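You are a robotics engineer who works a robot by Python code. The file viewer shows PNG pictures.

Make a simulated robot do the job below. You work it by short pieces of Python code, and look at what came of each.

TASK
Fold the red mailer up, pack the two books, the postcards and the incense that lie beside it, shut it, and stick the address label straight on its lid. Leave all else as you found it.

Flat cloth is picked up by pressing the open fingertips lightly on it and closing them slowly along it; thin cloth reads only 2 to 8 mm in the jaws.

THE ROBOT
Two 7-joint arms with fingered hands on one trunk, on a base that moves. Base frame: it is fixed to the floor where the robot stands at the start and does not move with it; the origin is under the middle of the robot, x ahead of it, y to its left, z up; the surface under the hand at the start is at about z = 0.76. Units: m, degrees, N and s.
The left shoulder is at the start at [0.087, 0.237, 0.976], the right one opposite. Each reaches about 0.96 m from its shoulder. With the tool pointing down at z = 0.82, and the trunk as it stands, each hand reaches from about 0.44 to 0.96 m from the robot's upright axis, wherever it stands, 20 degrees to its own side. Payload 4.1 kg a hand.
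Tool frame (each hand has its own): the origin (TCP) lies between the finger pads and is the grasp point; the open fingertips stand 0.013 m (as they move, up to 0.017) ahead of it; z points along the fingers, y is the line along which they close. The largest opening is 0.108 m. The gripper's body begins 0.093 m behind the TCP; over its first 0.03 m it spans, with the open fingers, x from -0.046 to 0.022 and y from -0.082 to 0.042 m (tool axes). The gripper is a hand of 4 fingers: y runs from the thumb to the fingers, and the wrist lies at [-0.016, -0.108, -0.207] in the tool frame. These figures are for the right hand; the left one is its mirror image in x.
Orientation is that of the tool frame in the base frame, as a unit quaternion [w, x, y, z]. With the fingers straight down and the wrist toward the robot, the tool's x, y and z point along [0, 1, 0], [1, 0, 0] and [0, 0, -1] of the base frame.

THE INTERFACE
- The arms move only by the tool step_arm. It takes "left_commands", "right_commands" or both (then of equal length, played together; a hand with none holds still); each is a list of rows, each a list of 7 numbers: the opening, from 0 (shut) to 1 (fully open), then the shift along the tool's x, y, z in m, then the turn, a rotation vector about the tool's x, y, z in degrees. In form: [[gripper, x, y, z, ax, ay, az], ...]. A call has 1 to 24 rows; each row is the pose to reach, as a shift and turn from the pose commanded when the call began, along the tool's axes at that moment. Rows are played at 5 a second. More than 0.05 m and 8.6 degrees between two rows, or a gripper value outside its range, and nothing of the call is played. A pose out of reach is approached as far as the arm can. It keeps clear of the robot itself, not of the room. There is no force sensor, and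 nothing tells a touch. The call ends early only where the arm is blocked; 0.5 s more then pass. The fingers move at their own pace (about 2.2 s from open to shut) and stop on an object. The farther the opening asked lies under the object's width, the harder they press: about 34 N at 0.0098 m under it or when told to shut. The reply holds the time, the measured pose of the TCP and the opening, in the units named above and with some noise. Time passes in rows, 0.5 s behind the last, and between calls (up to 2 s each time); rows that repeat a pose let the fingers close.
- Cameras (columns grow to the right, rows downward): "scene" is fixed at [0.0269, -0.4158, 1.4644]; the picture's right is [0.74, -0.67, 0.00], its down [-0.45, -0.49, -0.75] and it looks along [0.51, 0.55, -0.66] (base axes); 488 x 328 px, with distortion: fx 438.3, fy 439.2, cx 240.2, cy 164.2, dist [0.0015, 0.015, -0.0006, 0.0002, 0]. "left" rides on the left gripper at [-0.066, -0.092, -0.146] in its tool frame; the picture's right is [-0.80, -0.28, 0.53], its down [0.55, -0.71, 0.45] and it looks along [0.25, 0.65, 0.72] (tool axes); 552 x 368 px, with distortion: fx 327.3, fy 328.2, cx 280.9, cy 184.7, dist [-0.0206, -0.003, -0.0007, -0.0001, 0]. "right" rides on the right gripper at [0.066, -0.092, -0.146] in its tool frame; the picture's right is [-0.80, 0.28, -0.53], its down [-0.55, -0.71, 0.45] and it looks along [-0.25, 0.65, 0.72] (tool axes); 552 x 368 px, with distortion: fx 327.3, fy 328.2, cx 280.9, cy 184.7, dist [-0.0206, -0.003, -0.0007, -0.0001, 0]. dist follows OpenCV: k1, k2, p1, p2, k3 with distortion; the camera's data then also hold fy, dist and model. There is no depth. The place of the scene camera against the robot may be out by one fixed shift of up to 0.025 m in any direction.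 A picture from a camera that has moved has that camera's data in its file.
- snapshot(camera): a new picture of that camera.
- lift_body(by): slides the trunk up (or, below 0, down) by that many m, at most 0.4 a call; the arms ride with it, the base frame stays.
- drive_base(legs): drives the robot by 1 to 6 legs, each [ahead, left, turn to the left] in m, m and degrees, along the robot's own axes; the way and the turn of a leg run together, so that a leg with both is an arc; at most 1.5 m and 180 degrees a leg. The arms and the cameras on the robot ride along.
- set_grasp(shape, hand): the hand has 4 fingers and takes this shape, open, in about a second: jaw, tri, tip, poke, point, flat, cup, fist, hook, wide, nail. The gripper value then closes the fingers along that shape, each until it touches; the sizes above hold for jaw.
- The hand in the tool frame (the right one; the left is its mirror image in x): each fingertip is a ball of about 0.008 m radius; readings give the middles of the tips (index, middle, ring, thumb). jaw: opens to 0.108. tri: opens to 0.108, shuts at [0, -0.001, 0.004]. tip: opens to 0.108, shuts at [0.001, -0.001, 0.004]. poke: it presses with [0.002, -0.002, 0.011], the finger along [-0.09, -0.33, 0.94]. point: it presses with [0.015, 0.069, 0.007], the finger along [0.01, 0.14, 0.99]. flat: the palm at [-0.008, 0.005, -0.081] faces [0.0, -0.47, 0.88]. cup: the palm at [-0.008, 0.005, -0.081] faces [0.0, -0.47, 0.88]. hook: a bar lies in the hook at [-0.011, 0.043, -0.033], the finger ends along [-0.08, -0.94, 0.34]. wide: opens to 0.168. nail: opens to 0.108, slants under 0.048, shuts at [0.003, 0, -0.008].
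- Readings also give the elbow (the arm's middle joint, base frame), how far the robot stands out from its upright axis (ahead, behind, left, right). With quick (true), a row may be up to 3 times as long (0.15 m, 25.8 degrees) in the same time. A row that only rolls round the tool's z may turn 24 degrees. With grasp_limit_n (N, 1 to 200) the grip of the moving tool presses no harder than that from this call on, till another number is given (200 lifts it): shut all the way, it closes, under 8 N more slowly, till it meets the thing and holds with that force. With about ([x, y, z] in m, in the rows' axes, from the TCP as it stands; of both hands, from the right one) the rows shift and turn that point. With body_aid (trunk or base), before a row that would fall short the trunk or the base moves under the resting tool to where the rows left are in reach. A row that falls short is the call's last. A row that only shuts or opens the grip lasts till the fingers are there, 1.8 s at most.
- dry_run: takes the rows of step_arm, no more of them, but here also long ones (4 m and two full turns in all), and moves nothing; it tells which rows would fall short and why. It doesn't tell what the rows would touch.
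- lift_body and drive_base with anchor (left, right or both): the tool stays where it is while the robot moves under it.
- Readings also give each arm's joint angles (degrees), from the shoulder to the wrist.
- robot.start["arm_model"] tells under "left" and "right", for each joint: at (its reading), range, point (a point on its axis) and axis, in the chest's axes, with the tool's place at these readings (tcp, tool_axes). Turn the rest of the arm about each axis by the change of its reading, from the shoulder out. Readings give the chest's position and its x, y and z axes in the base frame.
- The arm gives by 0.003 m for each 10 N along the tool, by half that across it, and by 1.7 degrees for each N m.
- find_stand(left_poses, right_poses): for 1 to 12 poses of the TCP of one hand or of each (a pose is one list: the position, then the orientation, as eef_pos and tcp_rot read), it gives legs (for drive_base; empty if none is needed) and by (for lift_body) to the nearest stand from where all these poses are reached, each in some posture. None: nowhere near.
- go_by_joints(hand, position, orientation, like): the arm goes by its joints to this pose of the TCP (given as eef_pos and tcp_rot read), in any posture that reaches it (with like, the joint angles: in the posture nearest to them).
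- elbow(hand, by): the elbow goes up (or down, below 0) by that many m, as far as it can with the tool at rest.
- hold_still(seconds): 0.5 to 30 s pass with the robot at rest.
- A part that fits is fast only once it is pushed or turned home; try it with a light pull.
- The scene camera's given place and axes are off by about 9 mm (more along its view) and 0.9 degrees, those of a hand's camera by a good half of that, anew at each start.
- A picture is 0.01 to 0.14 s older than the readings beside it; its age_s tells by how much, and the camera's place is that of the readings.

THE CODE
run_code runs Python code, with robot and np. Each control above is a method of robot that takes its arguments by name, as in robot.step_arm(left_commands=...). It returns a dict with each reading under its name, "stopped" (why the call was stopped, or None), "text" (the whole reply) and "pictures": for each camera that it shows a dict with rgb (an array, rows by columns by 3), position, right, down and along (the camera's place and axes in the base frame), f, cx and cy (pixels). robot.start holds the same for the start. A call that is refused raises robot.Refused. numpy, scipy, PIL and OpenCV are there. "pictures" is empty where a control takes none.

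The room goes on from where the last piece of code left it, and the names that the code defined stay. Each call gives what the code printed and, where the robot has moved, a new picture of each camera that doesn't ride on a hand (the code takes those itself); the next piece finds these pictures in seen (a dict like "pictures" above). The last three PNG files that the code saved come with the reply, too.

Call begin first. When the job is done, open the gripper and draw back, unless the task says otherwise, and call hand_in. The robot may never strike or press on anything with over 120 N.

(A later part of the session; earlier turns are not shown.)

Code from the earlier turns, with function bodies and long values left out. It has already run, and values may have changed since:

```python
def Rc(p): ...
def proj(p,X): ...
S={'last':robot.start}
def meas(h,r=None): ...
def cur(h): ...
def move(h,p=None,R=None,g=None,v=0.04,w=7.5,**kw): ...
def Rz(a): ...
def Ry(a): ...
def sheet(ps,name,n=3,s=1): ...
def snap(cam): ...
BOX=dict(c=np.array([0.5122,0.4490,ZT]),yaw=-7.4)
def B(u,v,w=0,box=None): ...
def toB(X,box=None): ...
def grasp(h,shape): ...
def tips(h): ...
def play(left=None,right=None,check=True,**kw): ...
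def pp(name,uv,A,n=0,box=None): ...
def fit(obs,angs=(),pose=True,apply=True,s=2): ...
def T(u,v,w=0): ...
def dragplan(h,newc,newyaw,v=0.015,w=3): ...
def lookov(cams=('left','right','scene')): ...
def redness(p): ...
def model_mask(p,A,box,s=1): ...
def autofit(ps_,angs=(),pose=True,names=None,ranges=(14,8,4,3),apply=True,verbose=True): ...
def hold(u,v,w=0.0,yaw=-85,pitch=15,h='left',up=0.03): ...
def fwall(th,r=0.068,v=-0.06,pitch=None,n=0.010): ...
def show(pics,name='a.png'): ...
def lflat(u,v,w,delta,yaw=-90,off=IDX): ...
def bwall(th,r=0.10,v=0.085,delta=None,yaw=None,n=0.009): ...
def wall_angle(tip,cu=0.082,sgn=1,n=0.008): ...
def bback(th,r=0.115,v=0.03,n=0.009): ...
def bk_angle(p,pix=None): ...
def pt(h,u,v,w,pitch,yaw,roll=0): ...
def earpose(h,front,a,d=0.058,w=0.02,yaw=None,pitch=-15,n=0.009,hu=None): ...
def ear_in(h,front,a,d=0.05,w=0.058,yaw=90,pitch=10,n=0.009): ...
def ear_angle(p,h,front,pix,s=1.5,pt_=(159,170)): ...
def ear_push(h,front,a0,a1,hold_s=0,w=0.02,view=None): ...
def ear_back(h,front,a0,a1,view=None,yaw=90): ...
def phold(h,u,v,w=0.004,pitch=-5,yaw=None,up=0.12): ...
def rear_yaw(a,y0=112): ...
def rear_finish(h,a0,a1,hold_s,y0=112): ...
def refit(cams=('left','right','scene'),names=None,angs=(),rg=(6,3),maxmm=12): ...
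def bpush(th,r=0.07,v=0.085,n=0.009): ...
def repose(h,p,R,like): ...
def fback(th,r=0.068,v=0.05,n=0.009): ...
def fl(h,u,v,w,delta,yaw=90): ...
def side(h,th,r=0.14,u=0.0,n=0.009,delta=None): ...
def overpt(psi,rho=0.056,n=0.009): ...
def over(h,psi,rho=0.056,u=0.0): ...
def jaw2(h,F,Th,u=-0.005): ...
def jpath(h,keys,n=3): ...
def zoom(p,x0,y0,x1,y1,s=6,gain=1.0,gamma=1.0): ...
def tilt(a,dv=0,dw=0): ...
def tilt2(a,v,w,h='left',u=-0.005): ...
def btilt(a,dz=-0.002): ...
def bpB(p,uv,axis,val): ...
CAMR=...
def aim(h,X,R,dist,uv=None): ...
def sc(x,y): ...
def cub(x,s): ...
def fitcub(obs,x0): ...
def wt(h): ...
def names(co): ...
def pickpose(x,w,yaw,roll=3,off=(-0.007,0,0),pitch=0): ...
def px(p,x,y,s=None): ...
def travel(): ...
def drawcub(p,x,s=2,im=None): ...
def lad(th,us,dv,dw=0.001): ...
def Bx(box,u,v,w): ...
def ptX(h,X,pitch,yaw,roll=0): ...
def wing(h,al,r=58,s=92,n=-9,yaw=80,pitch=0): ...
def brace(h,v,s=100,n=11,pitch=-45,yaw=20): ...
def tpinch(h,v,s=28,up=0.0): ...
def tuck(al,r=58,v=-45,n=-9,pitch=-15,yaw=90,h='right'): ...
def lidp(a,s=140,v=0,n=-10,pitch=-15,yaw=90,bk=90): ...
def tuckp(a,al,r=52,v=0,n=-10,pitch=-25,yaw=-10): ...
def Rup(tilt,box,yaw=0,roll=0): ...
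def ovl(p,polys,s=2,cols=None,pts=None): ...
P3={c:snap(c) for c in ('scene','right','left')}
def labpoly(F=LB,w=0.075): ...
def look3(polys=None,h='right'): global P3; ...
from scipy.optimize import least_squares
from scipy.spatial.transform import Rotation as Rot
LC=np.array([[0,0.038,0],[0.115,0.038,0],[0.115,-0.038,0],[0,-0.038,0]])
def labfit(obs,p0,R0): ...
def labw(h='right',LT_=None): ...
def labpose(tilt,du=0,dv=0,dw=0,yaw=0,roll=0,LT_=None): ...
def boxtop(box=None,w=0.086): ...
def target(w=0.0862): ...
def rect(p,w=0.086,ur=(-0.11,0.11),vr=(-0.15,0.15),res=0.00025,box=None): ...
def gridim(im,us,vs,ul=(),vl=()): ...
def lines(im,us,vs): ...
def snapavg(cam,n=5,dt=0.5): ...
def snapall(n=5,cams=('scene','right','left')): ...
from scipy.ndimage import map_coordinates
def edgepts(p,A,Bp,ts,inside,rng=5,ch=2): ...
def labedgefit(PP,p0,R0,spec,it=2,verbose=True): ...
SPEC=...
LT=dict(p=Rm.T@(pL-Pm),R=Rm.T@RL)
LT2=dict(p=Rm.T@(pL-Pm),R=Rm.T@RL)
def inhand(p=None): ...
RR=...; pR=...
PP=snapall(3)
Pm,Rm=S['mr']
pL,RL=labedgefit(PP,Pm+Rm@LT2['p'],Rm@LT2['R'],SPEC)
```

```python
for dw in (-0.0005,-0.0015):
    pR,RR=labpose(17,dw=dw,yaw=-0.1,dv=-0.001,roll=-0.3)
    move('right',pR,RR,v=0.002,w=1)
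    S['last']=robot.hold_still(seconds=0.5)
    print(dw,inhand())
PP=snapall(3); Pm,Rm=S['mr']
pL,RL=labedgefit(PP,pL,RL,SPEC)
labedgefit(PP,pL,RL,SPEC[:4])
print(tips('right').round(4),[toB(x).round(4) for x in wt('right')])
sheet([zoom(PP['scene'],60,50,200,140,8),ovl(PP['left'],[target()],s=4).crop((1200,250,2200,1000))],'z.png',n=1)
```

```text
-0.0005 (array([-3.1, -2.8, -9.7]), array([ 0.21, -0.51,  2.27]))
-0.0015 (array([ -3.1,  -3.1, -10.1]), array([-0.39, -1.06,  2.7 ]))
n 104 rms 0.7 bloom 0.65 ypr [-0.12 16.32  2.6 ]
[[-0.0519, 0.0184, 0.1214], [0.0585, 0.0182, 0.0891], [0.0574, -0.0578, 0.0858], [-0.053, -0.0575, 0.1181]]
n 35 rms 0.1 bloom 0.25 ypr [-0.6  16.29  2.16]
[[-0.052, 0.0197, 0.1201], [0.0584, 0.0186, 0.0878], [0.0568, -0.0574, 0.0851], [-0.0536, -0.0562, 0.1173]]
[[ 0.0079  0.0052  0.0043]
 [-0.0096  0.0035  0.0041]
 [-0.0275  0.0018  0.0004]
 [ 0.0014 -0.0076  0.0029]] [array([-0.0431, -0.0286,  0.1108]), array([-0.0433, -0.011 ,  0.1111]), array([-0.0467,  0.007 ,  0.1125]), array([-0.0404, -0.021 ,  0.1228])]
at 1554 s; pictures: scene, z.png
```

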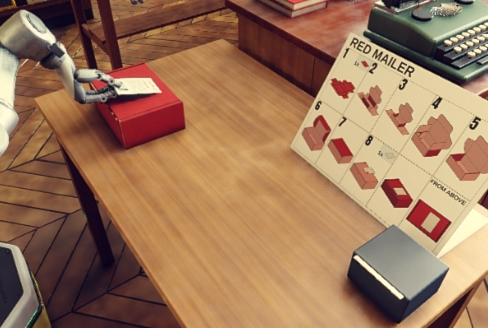

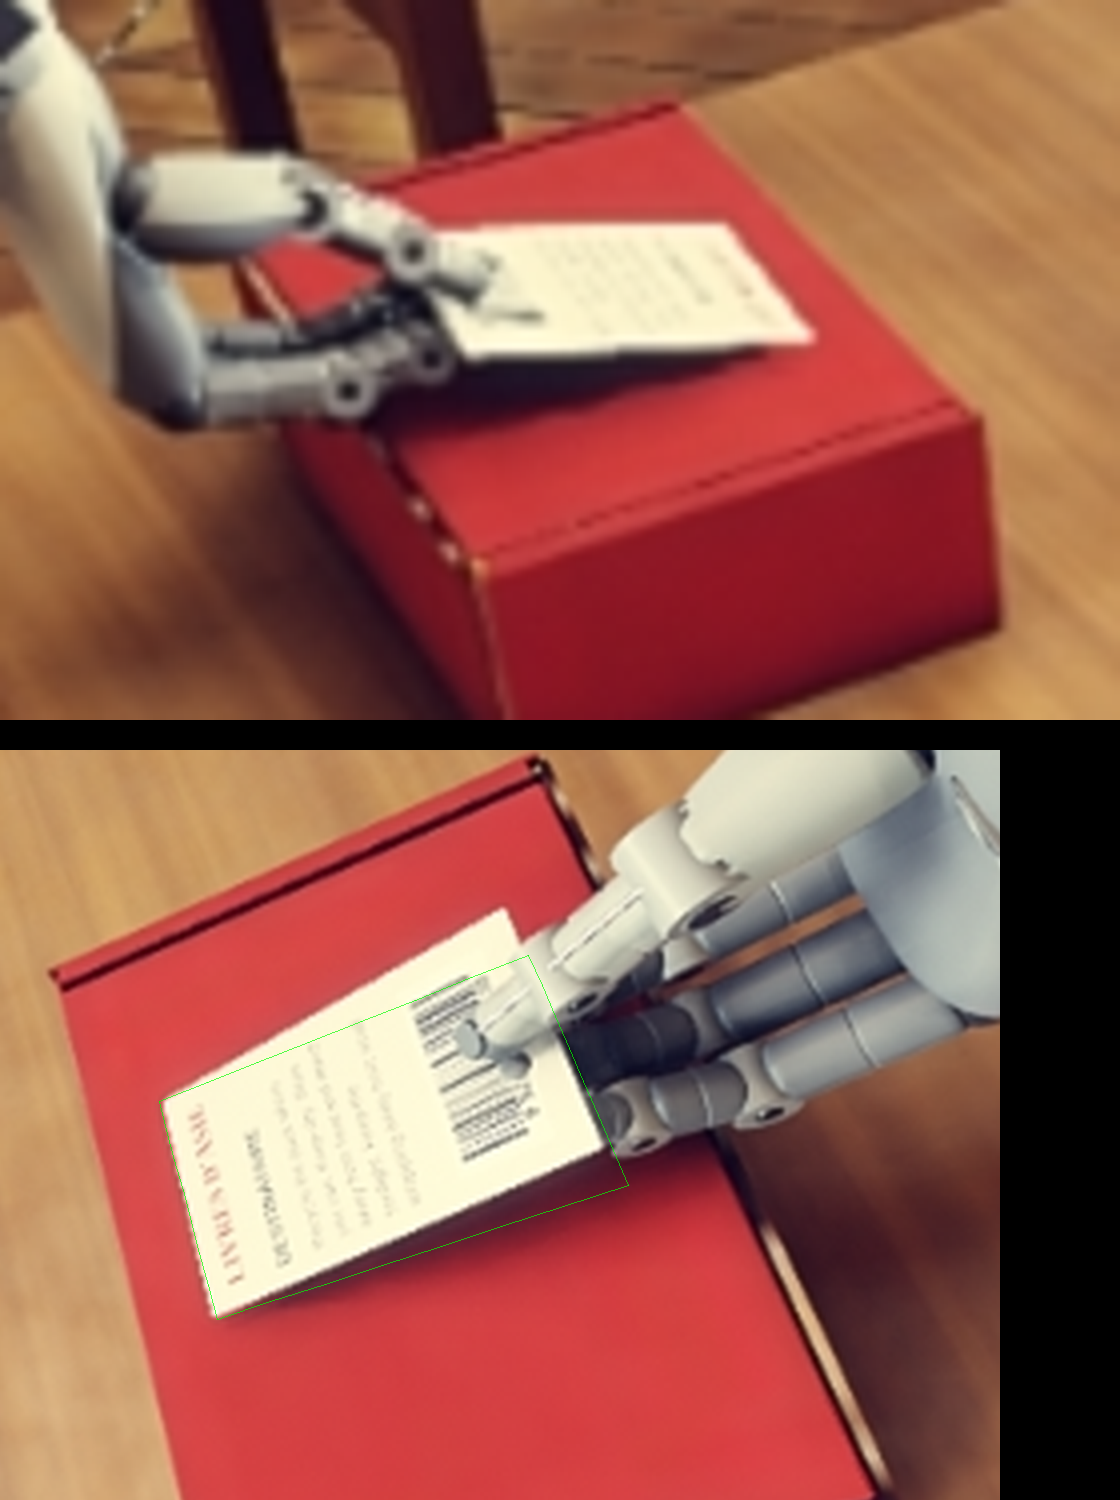

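```python
grasp('left','point')
move('left',*ptX('left',B(0.049,-0.016,0.15),10,-72))
move('left',*ptX('left',B(0.049,-0.016,0.106),10,-72),v=0.01)
S['last']=robot.hold_still(seconds=0.5)
print(inhand())
print([toB(x).round(4) for x in wt('left')])
look3([target()],h='left')
zoom(P3['scene'],60,30,200,140,8).save('scene.png')
```

```text
(array([ -3.1,  -3.3, -10. ]), array([ 0.03, -1.88,  3.83]))
[array([ 0.0514, -0.0156,  0.1044]), array([0.0564, 0.052 , 0.1778]), array([0.0712, 0.0584, 0.184 ]), array([0.0473, 0.0113, 0.1387])]
at 1559 s; pictures: scene, right.png, left.png, scene.png
```

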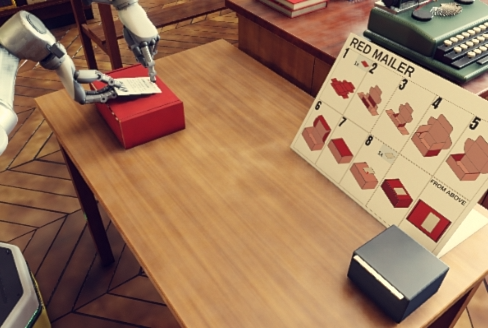

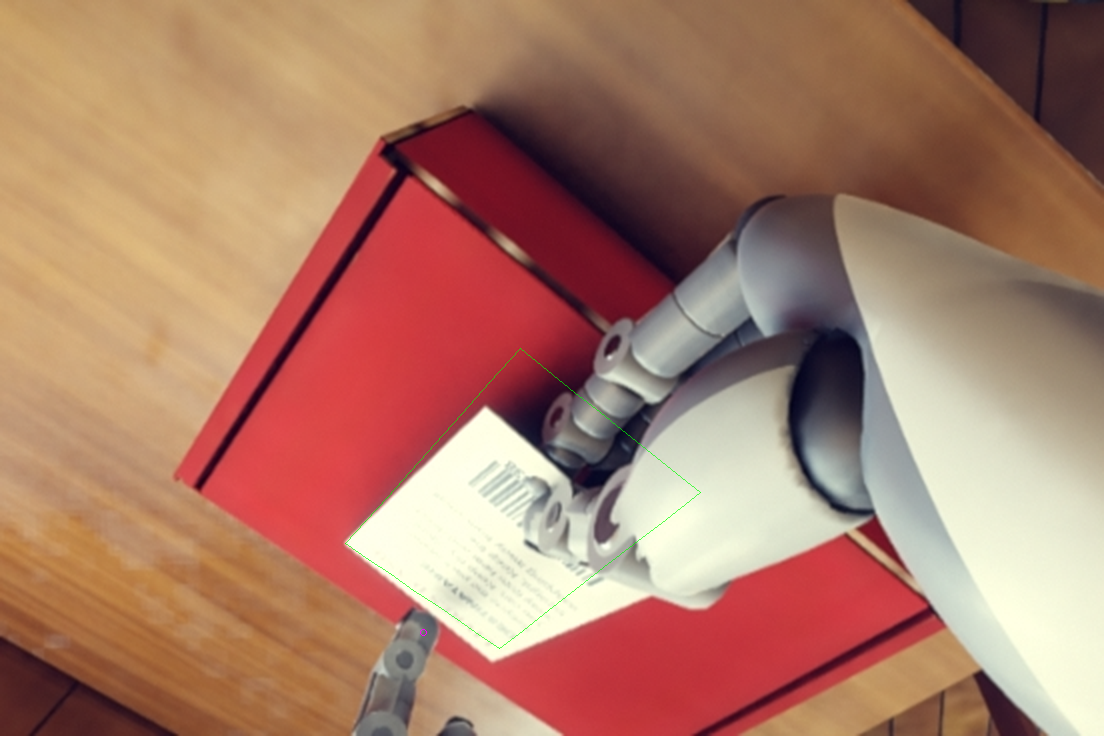

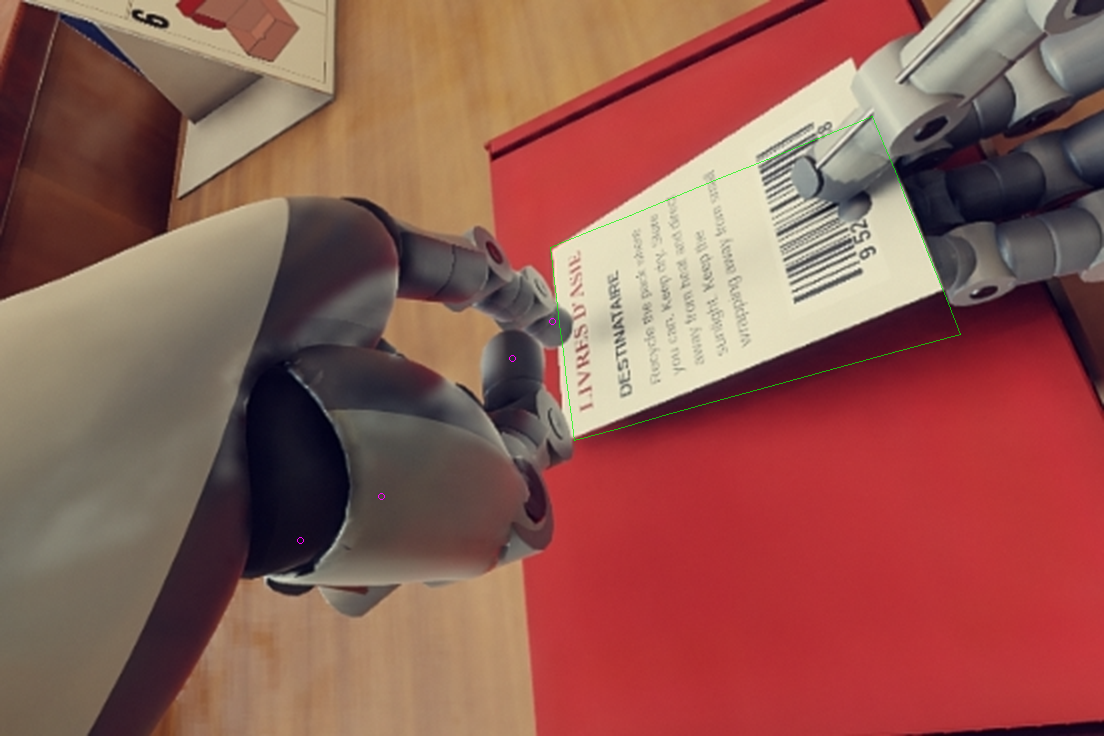

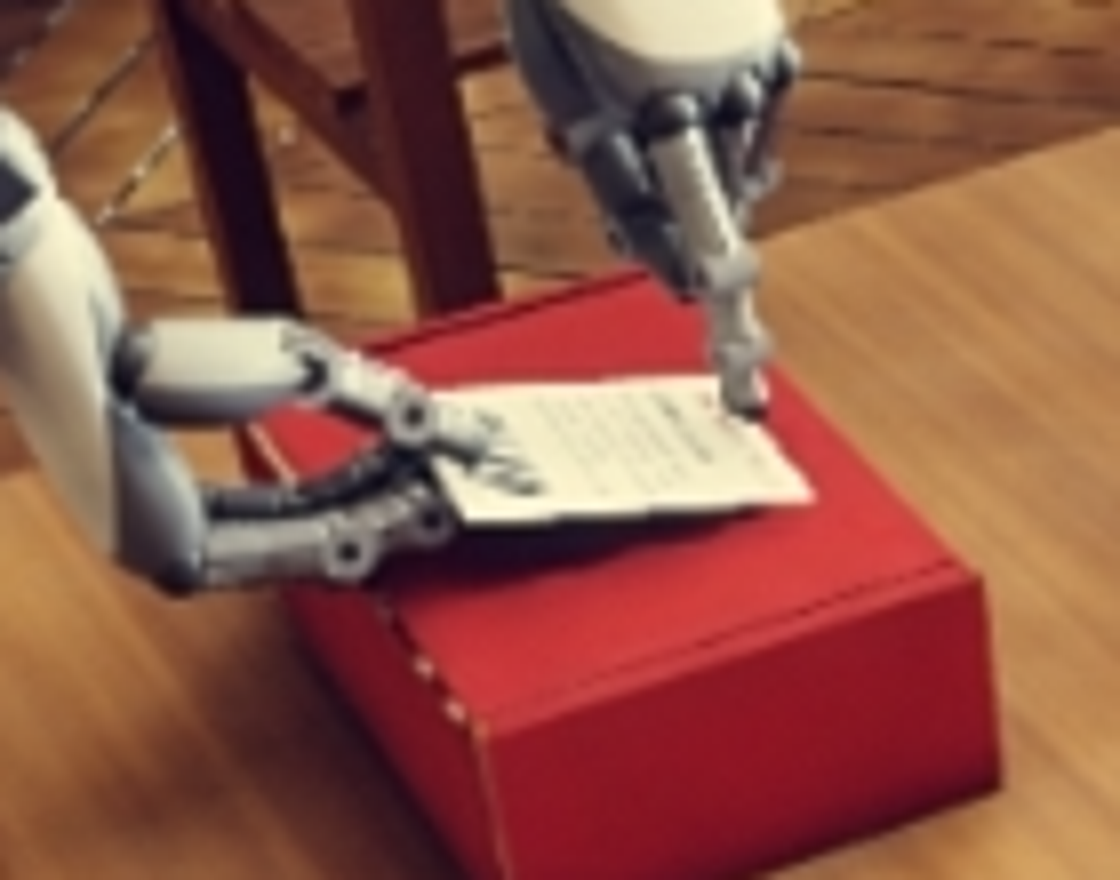

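```python
for w in (0.100,0.098,0.0965,0.095,0.094):
    move('left',*ptX('left',B(0.0465,-0.016,w),10,-72),v=0.002)
    S['last']=robot.hold_still(seconds=0.5)
    print(w,inhand(),toB(wt('left')[0]).round(4),tips('left')[0])
PP=snapall(2); Pm,Rm=S['mr']
SP2=[('left',0,0.05,0.85),('left',1,0.7,0.95),('left',2,0.05,0.95),('left',3,0.75,0.95),
      ('right',0,0.6,0.95),('right',1,0.65,0.95),('right',1,0.05,0.25),('right',2,0.05,0.95),('right',3,0.03,0.25)]
pL,RL=labedgefit(PP,pL,RL,SP2)
for c in ('left','right'): ovl(PP[c],[target()],s=2).save(c+'.png')
zoom(PP['scene'],60,30,200,140,8).save('scene.png')
```

```text
0.1 (array([-3.2, -3.4, -9.8]), array([ 0.08, -0.99,  1.82])) [ 0.0499 -0.0166  0.0972] [-0.0151  0.0681  0.0001]
0.098 (array([ -3.1,  -4.2, -10.5]), array([ 0.01,  0.09, -0.78])) [ 0.0513 -0.0158  0.0957] [-0.0149  0.0667 -0.0012]
0.0965 (array([ -2.9,  -4.1, -10.7]), array([-0.09,  0.26, -0.74])) [ 0.0493 -0.0153  0.0959] [-0.0146  0.0676  0.    ]
0.095 (array([ -2.9,  -4.1, -10.7]), array([-0.08,  0.31, -0.77])) [ 0.0521 -0.0147  0.0962] [-0.0146  0.0676  0.    ]
0.094 (array([ -3. ,  -3.8, -10.2]), array([-0.11,  0.23, -0.65])) [ 0.0521 -0.0145  0.0949] [-0.0149  0.0687  0.    ]
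n 83 rms 0.97 bloom 0.75 ypr [ 0.44 17.72 -0.17]
[[-0.0532, 0.0192, 0.1203], [0.0563, 0.02, 0.0853], [0.0569, -0.056, 0.0855], [-0.0526, -0.0568, 0.1205]]
at 1567 s; pictures: scene, left.png, right.png, scene.png
```

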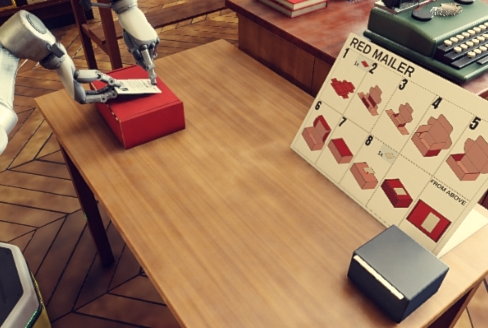

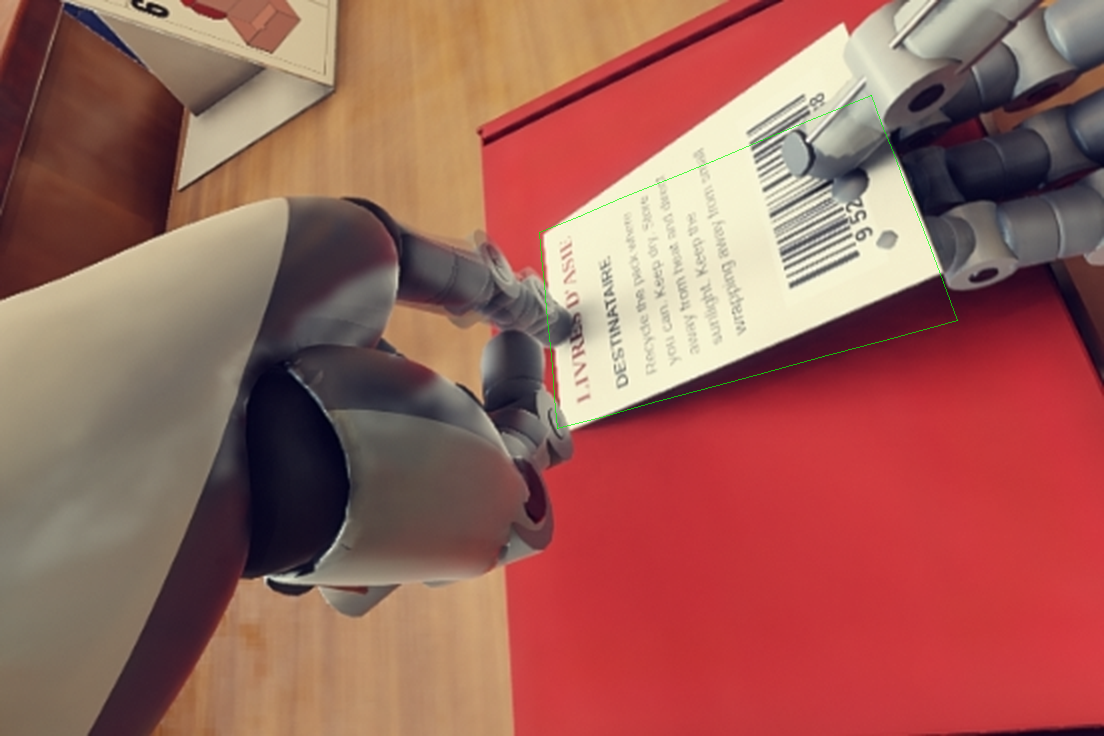

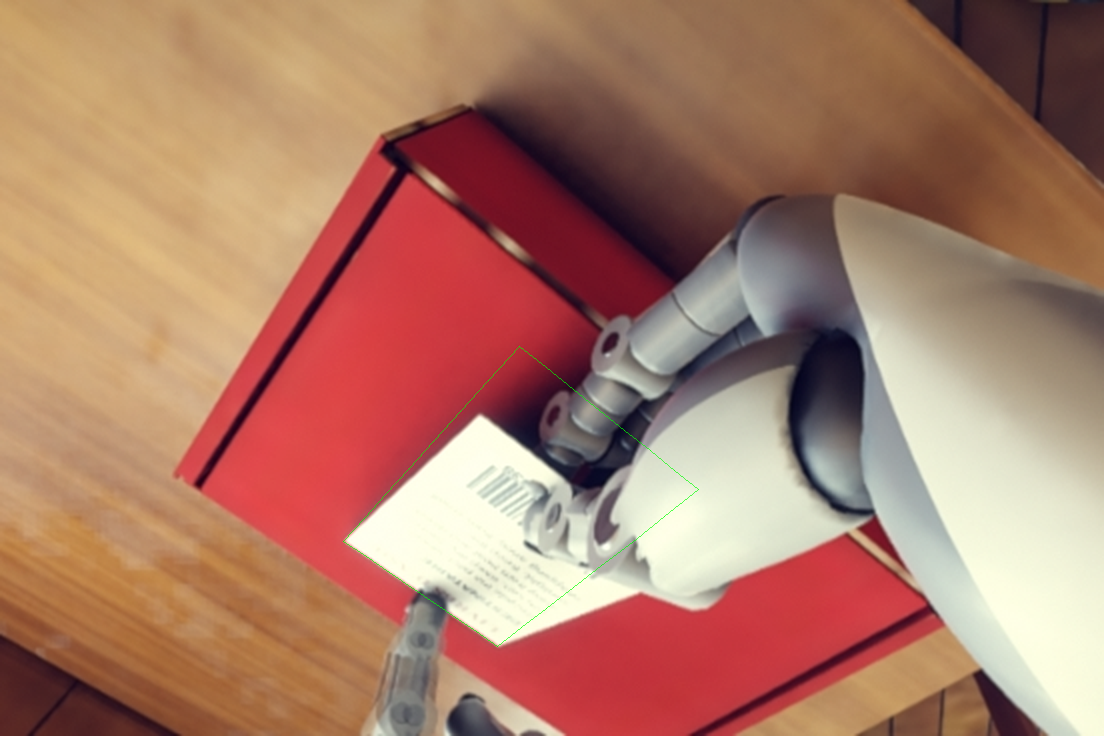

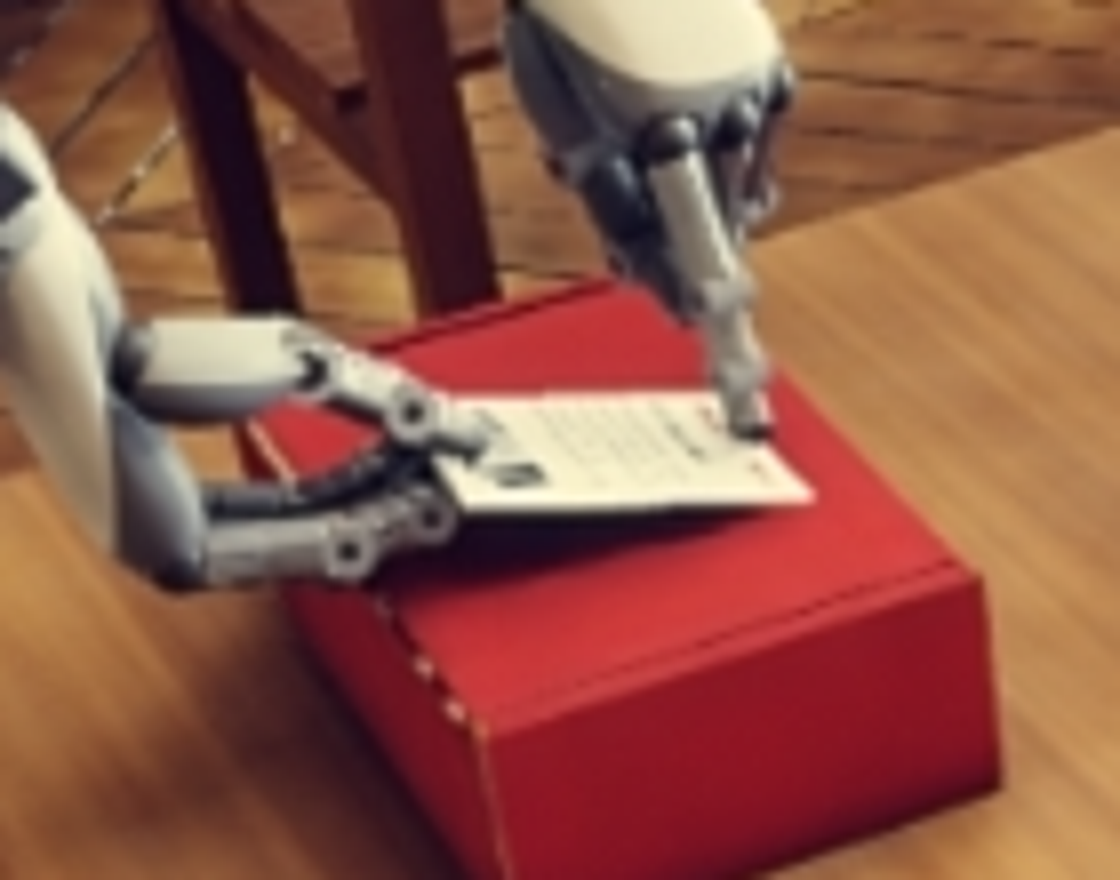

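```python
for k in range(3):
    S['last']=robot.hold_still(seconds=0.5); print(toB(wt('left')[0]).round(4),tips('left')[0],inhand())
look3([target()],h='left')
zoom(P3['scene'],60,30,200,140,8).save('scene.png')
```

```text
[ 0.0544 -0.0155  0.0956] [-0.0135  0.0675 -0.0005] (array([ -3. ,  -3.7, -10.5]), array([-0.07,  0.23, -0.66]))
[ 0.0551 -0.0164  0.0966] [-0.014   0.0683 -0.0013] (array([ -3. ,  -3.7, -10.5]), array([-0.06,  0.26, -0.66]))
[ 0.0534 -0.0136  0.0954] [-0.0155  0.0679  0.0002] (array([ -3. ,  -3.8, -10.6]), array([-0.1 ,  0.26, -0.65]))
at 1568 s; pictures: scene, right.png, left.png, scene.png
```

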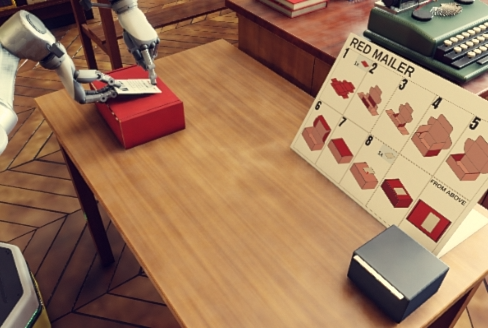

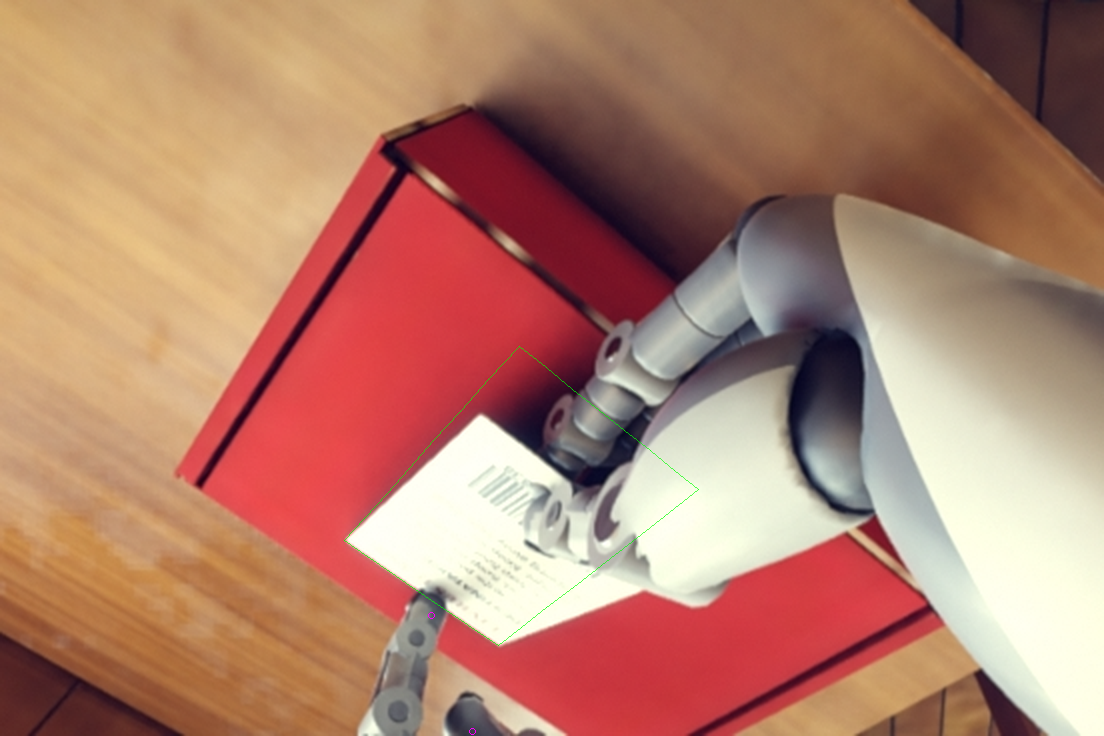

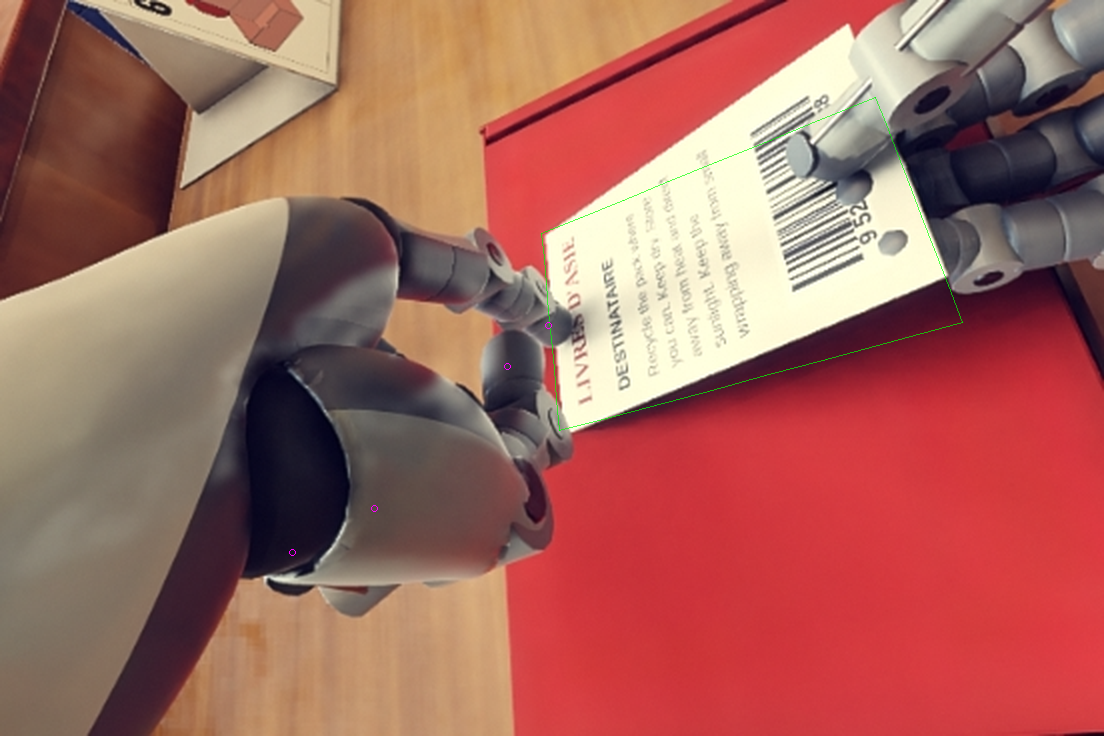

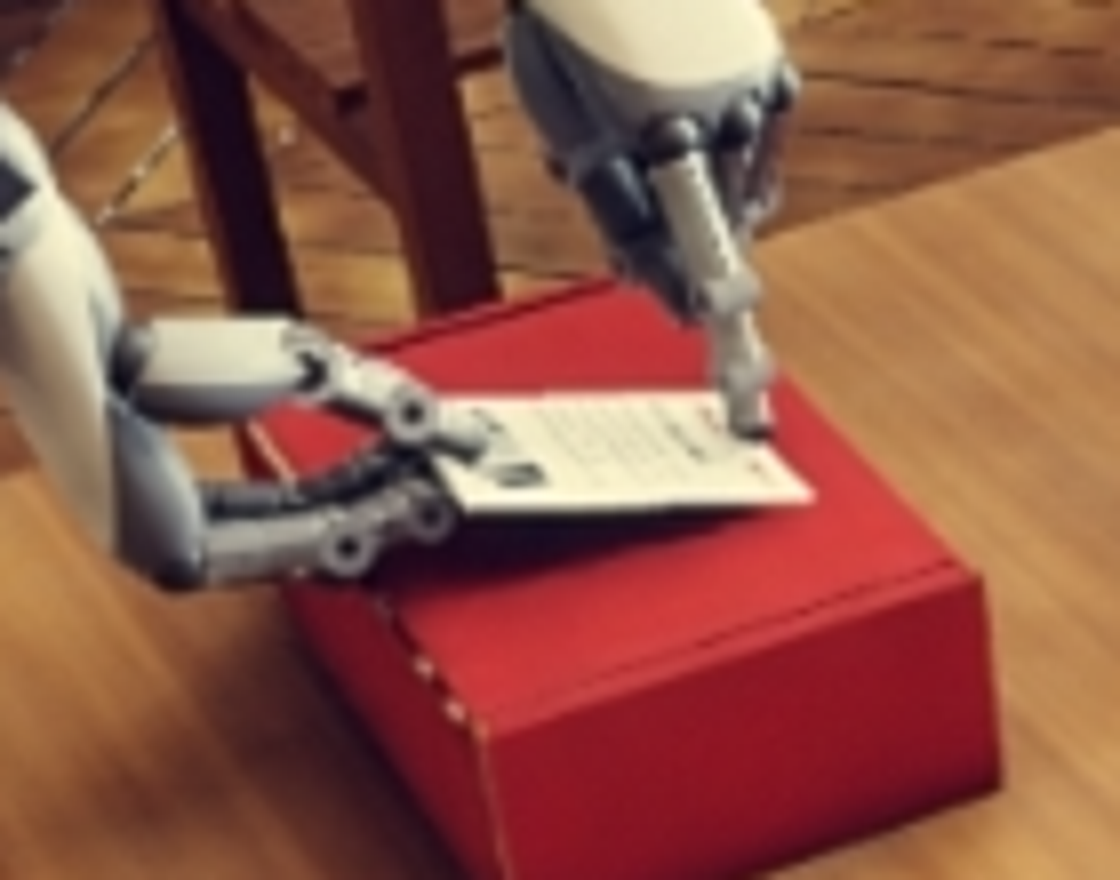

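```python
c=cur('right')
L_=[ptX('left',B(0.045,-0.016,0.0935),10,-72)]*4
R_=[(c[0]+[0,0,0.001],c[1],0.06)]+[(c[0]+[0,0,0.002],c[1],0.06)]*3
play(left=L_,right=R_)
print(toB(wt('left')[0]).round(4),tips('right').round(4),inhand())
look3([target()],h='left')
zoom(P3['scene'],60,30,200,140,8).save('scene.png')
```

```text
[ 0.054  -0.0144  0.0943] [[ 0.0078  0.0098  0.004 ]
 [-0.0104  0.0037  0.0019]
 [-0.0273  0.0078 -0.0003]
 [-0.0001 -0.014   0.003 ]] (array([ -3.2,  -4.9, -10.9]), array([-0.2 ,  2.09, -0.85]))
at 1570 s; pictures: scene, right.png, left.png, scene.png
```

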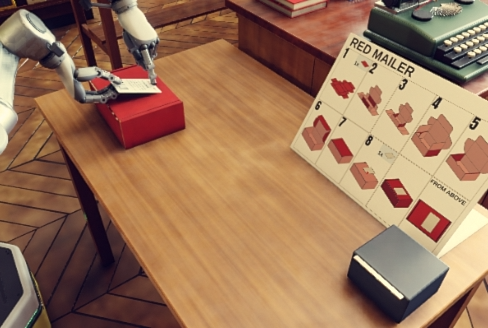

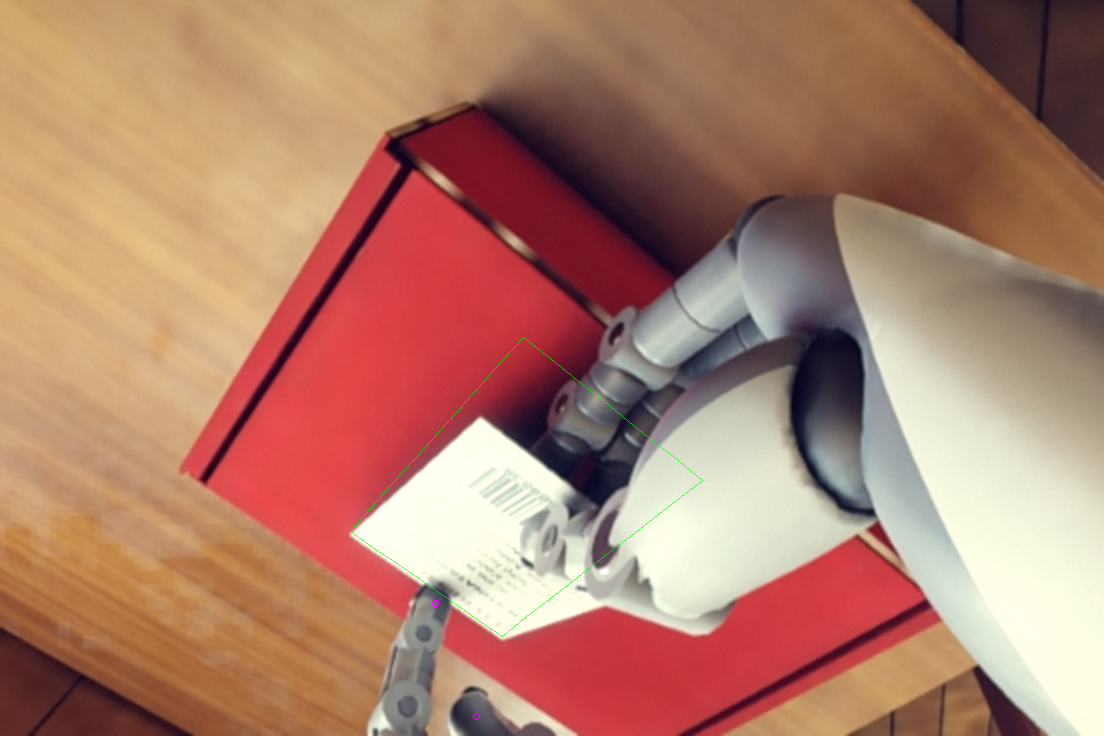

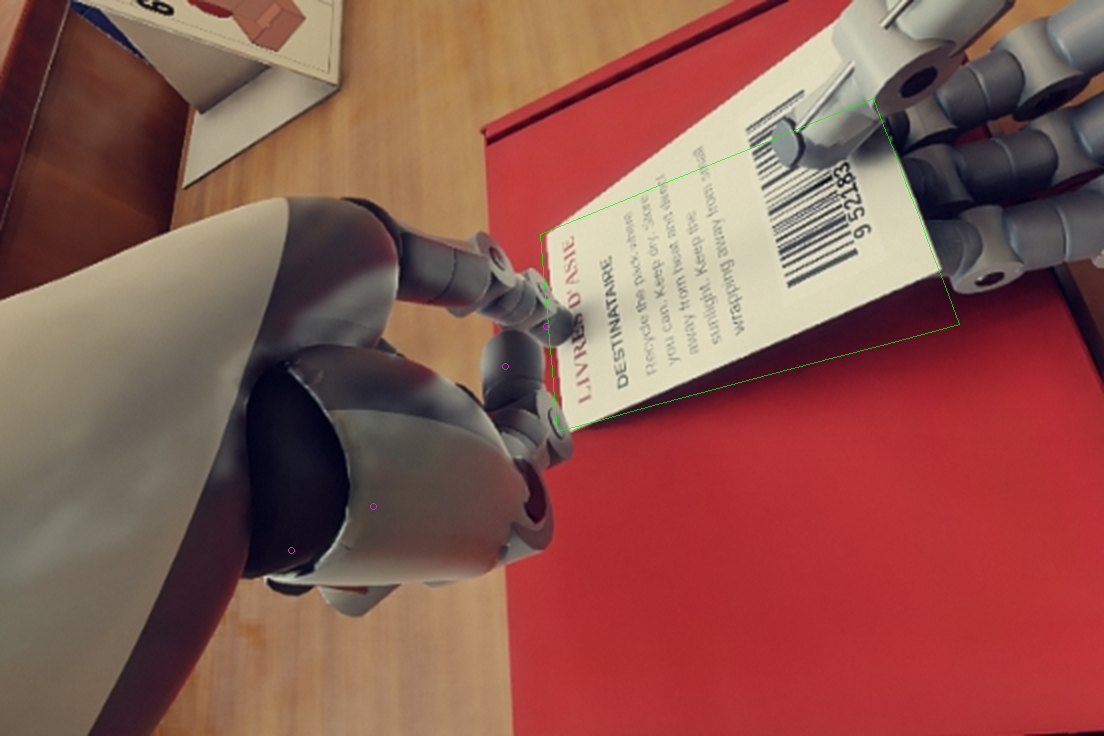

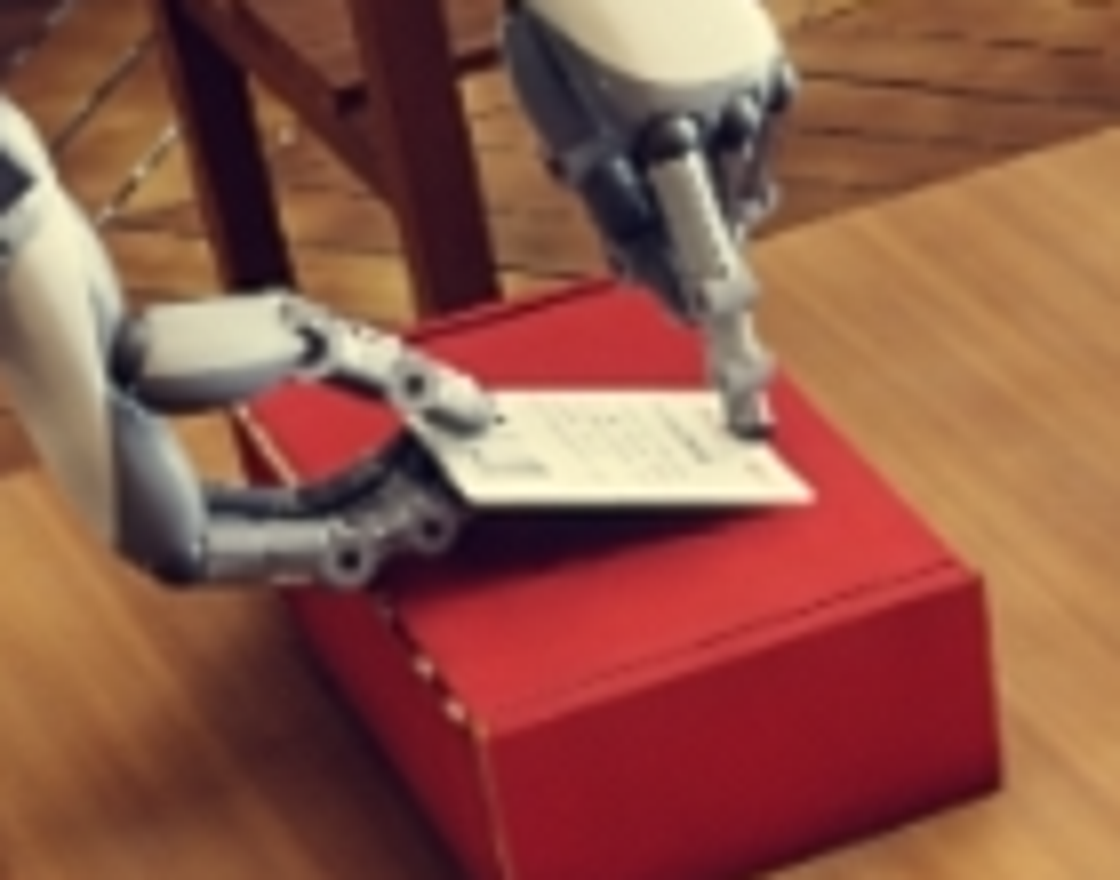

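```python
c=cur('right'); back=Rz(BOX['yaw'])@np.array([-1,0,0.])
move('right',c[0]+back*0.006,v=0.001)
print(toB(wt('left')[0]).round(4),tips('right').round(4))
look3([target()],h='left')
zoom(P3['scene'],60,30,200,140,8).save('scene.png')
```

```text
[ 0.0492 -0.0116  0.0919] [[ 0.0078  0.0098  0.004 ]
 [-0.0087  0.0098  0.0045]
 [-0.0273  0.0078 -0.0003]
 [-0.0001 -0.0125  0.0024]]
at 1572 s; pictures: scene, right.png, left.png, scene.png
```

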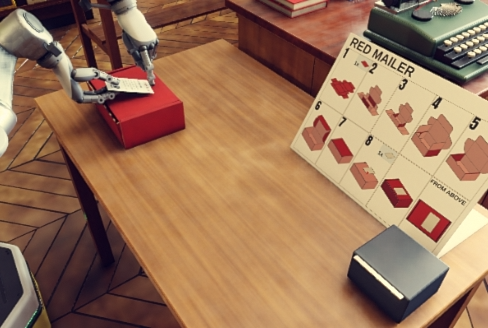

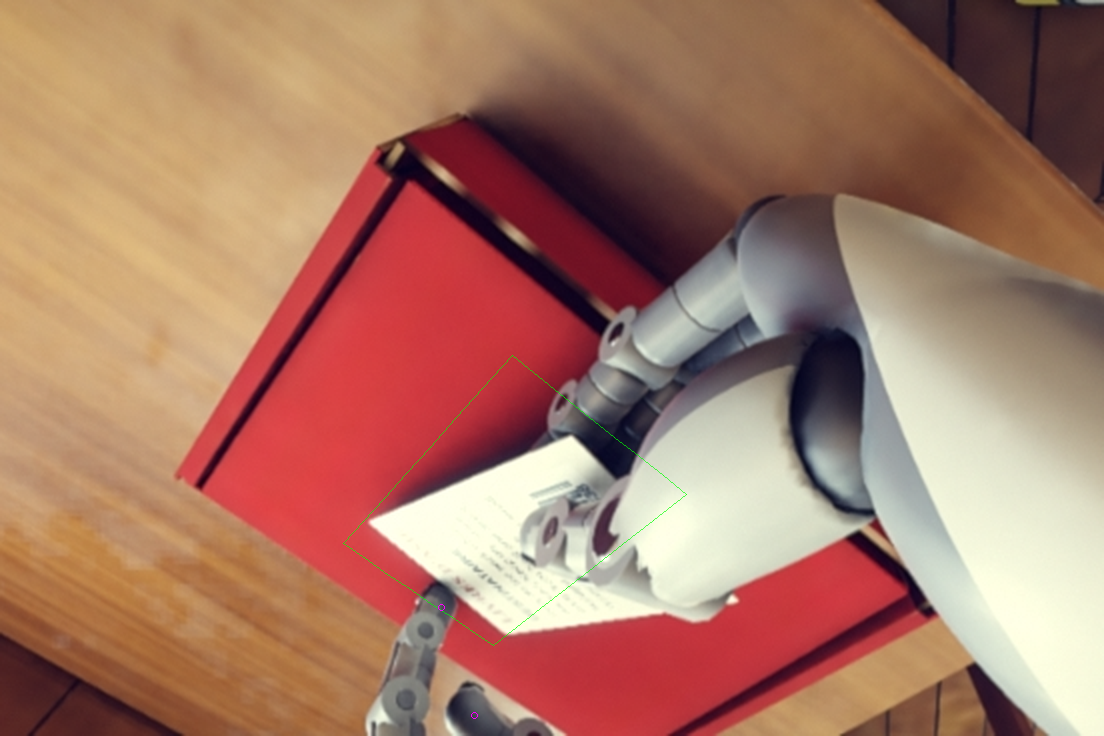

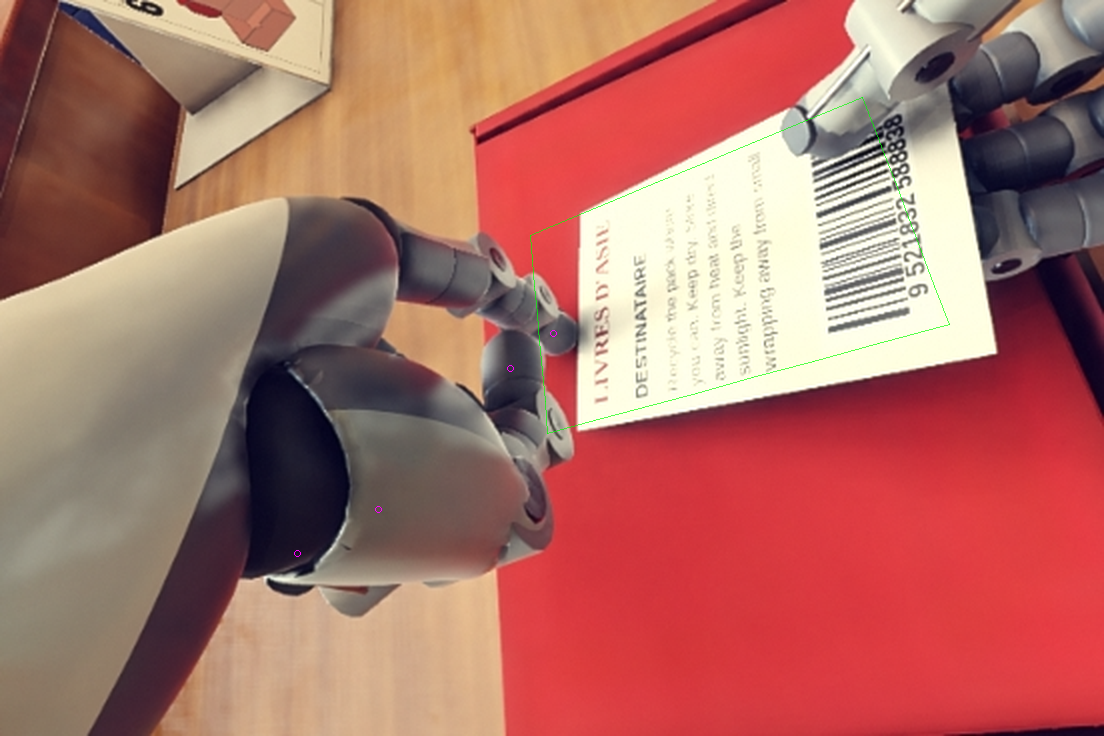

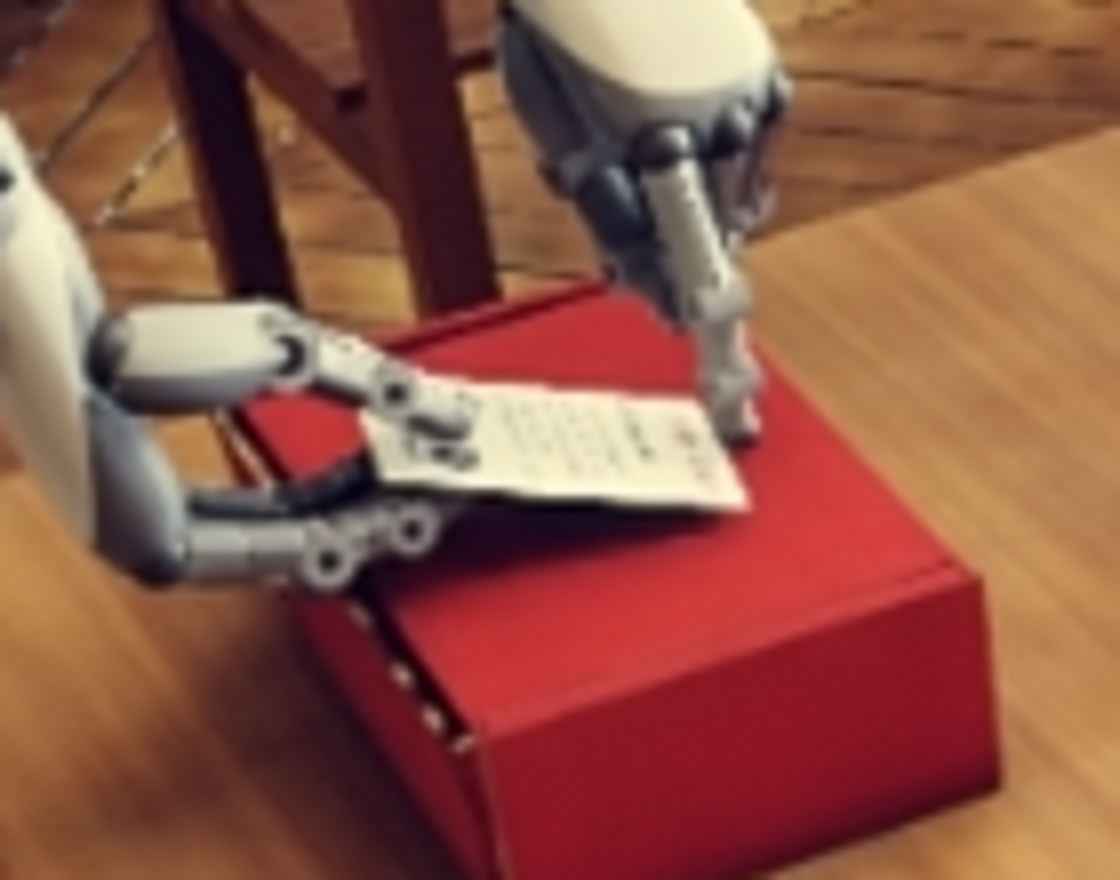

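```python
ps_,pr_,pl_=P3['scene'],P3['right'],P3['left']
obs=[(1,px(pl_,577,430)),(2,px(pl_,581,213)),(0,px(pl_,997,353)),
     (2,px(pr_,369,522)),(1,px(pr_,509,634)),(3,px(pr_,572,435)),(0,px(pr_,738,600))]
pL,RL,res=labfit(obs,pL,RL); print(res.round(1))
print(Rot.from_matrix(Rz(-BOX['yaw'])@RL).as_euler('ZYX',degrees=True),[toB(x).round(4) for x in pL+LC@RL.T])
print('tips in label frame',((wt('right')-pL)@RL).round(4)); print('tips box',[toB(x).round(4) for x in wt('right')])
im,us,vs=rect(pr_); gridim(im,us,vs,(-0.079,-0.085,0,0.081),(-0.11,0,0.11)).save('z.png')
zoom(pr_,170,40,330,180,7,gamma=0.7).save('z2.png')
```

```text
[[-0.3  0. ]
 [-0.9  0.4]
 [-1.  -1.2]
 [ 0.6  0. ]
 [-0.4 -0.7]
 [ 1.2  0.3]
 [ 1.5 -0.5]]
[-10.3996  17.8592  -3.7506] [array([-0.0592,  0.0394,  0.1193]), array([0.0484, 0.0196, 0.084 ]), array([ 0.0362, -0.0552,  0.0888]), array([-0.0714, -0.0355,  0.124 ])]
tips in label frame [[ 0.023  -0.0266 -0.0078]
 [ 0.0207 -0.0103 -0.009 ]
 [ 0.0127  0.0072 -0.0083]
 [ 0.0203 -0.0175  0.0139]]
tips box [array([-0.0505, -0.0283,  0.1089]), array([-0.0505, -0.0119,  0.1074]), array([-0.0549,  0.0068,  0.1095]), array([-0.0448, -0.0186,  0.1297])]
at 1572 s; pictures: z.png, z2.png
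```

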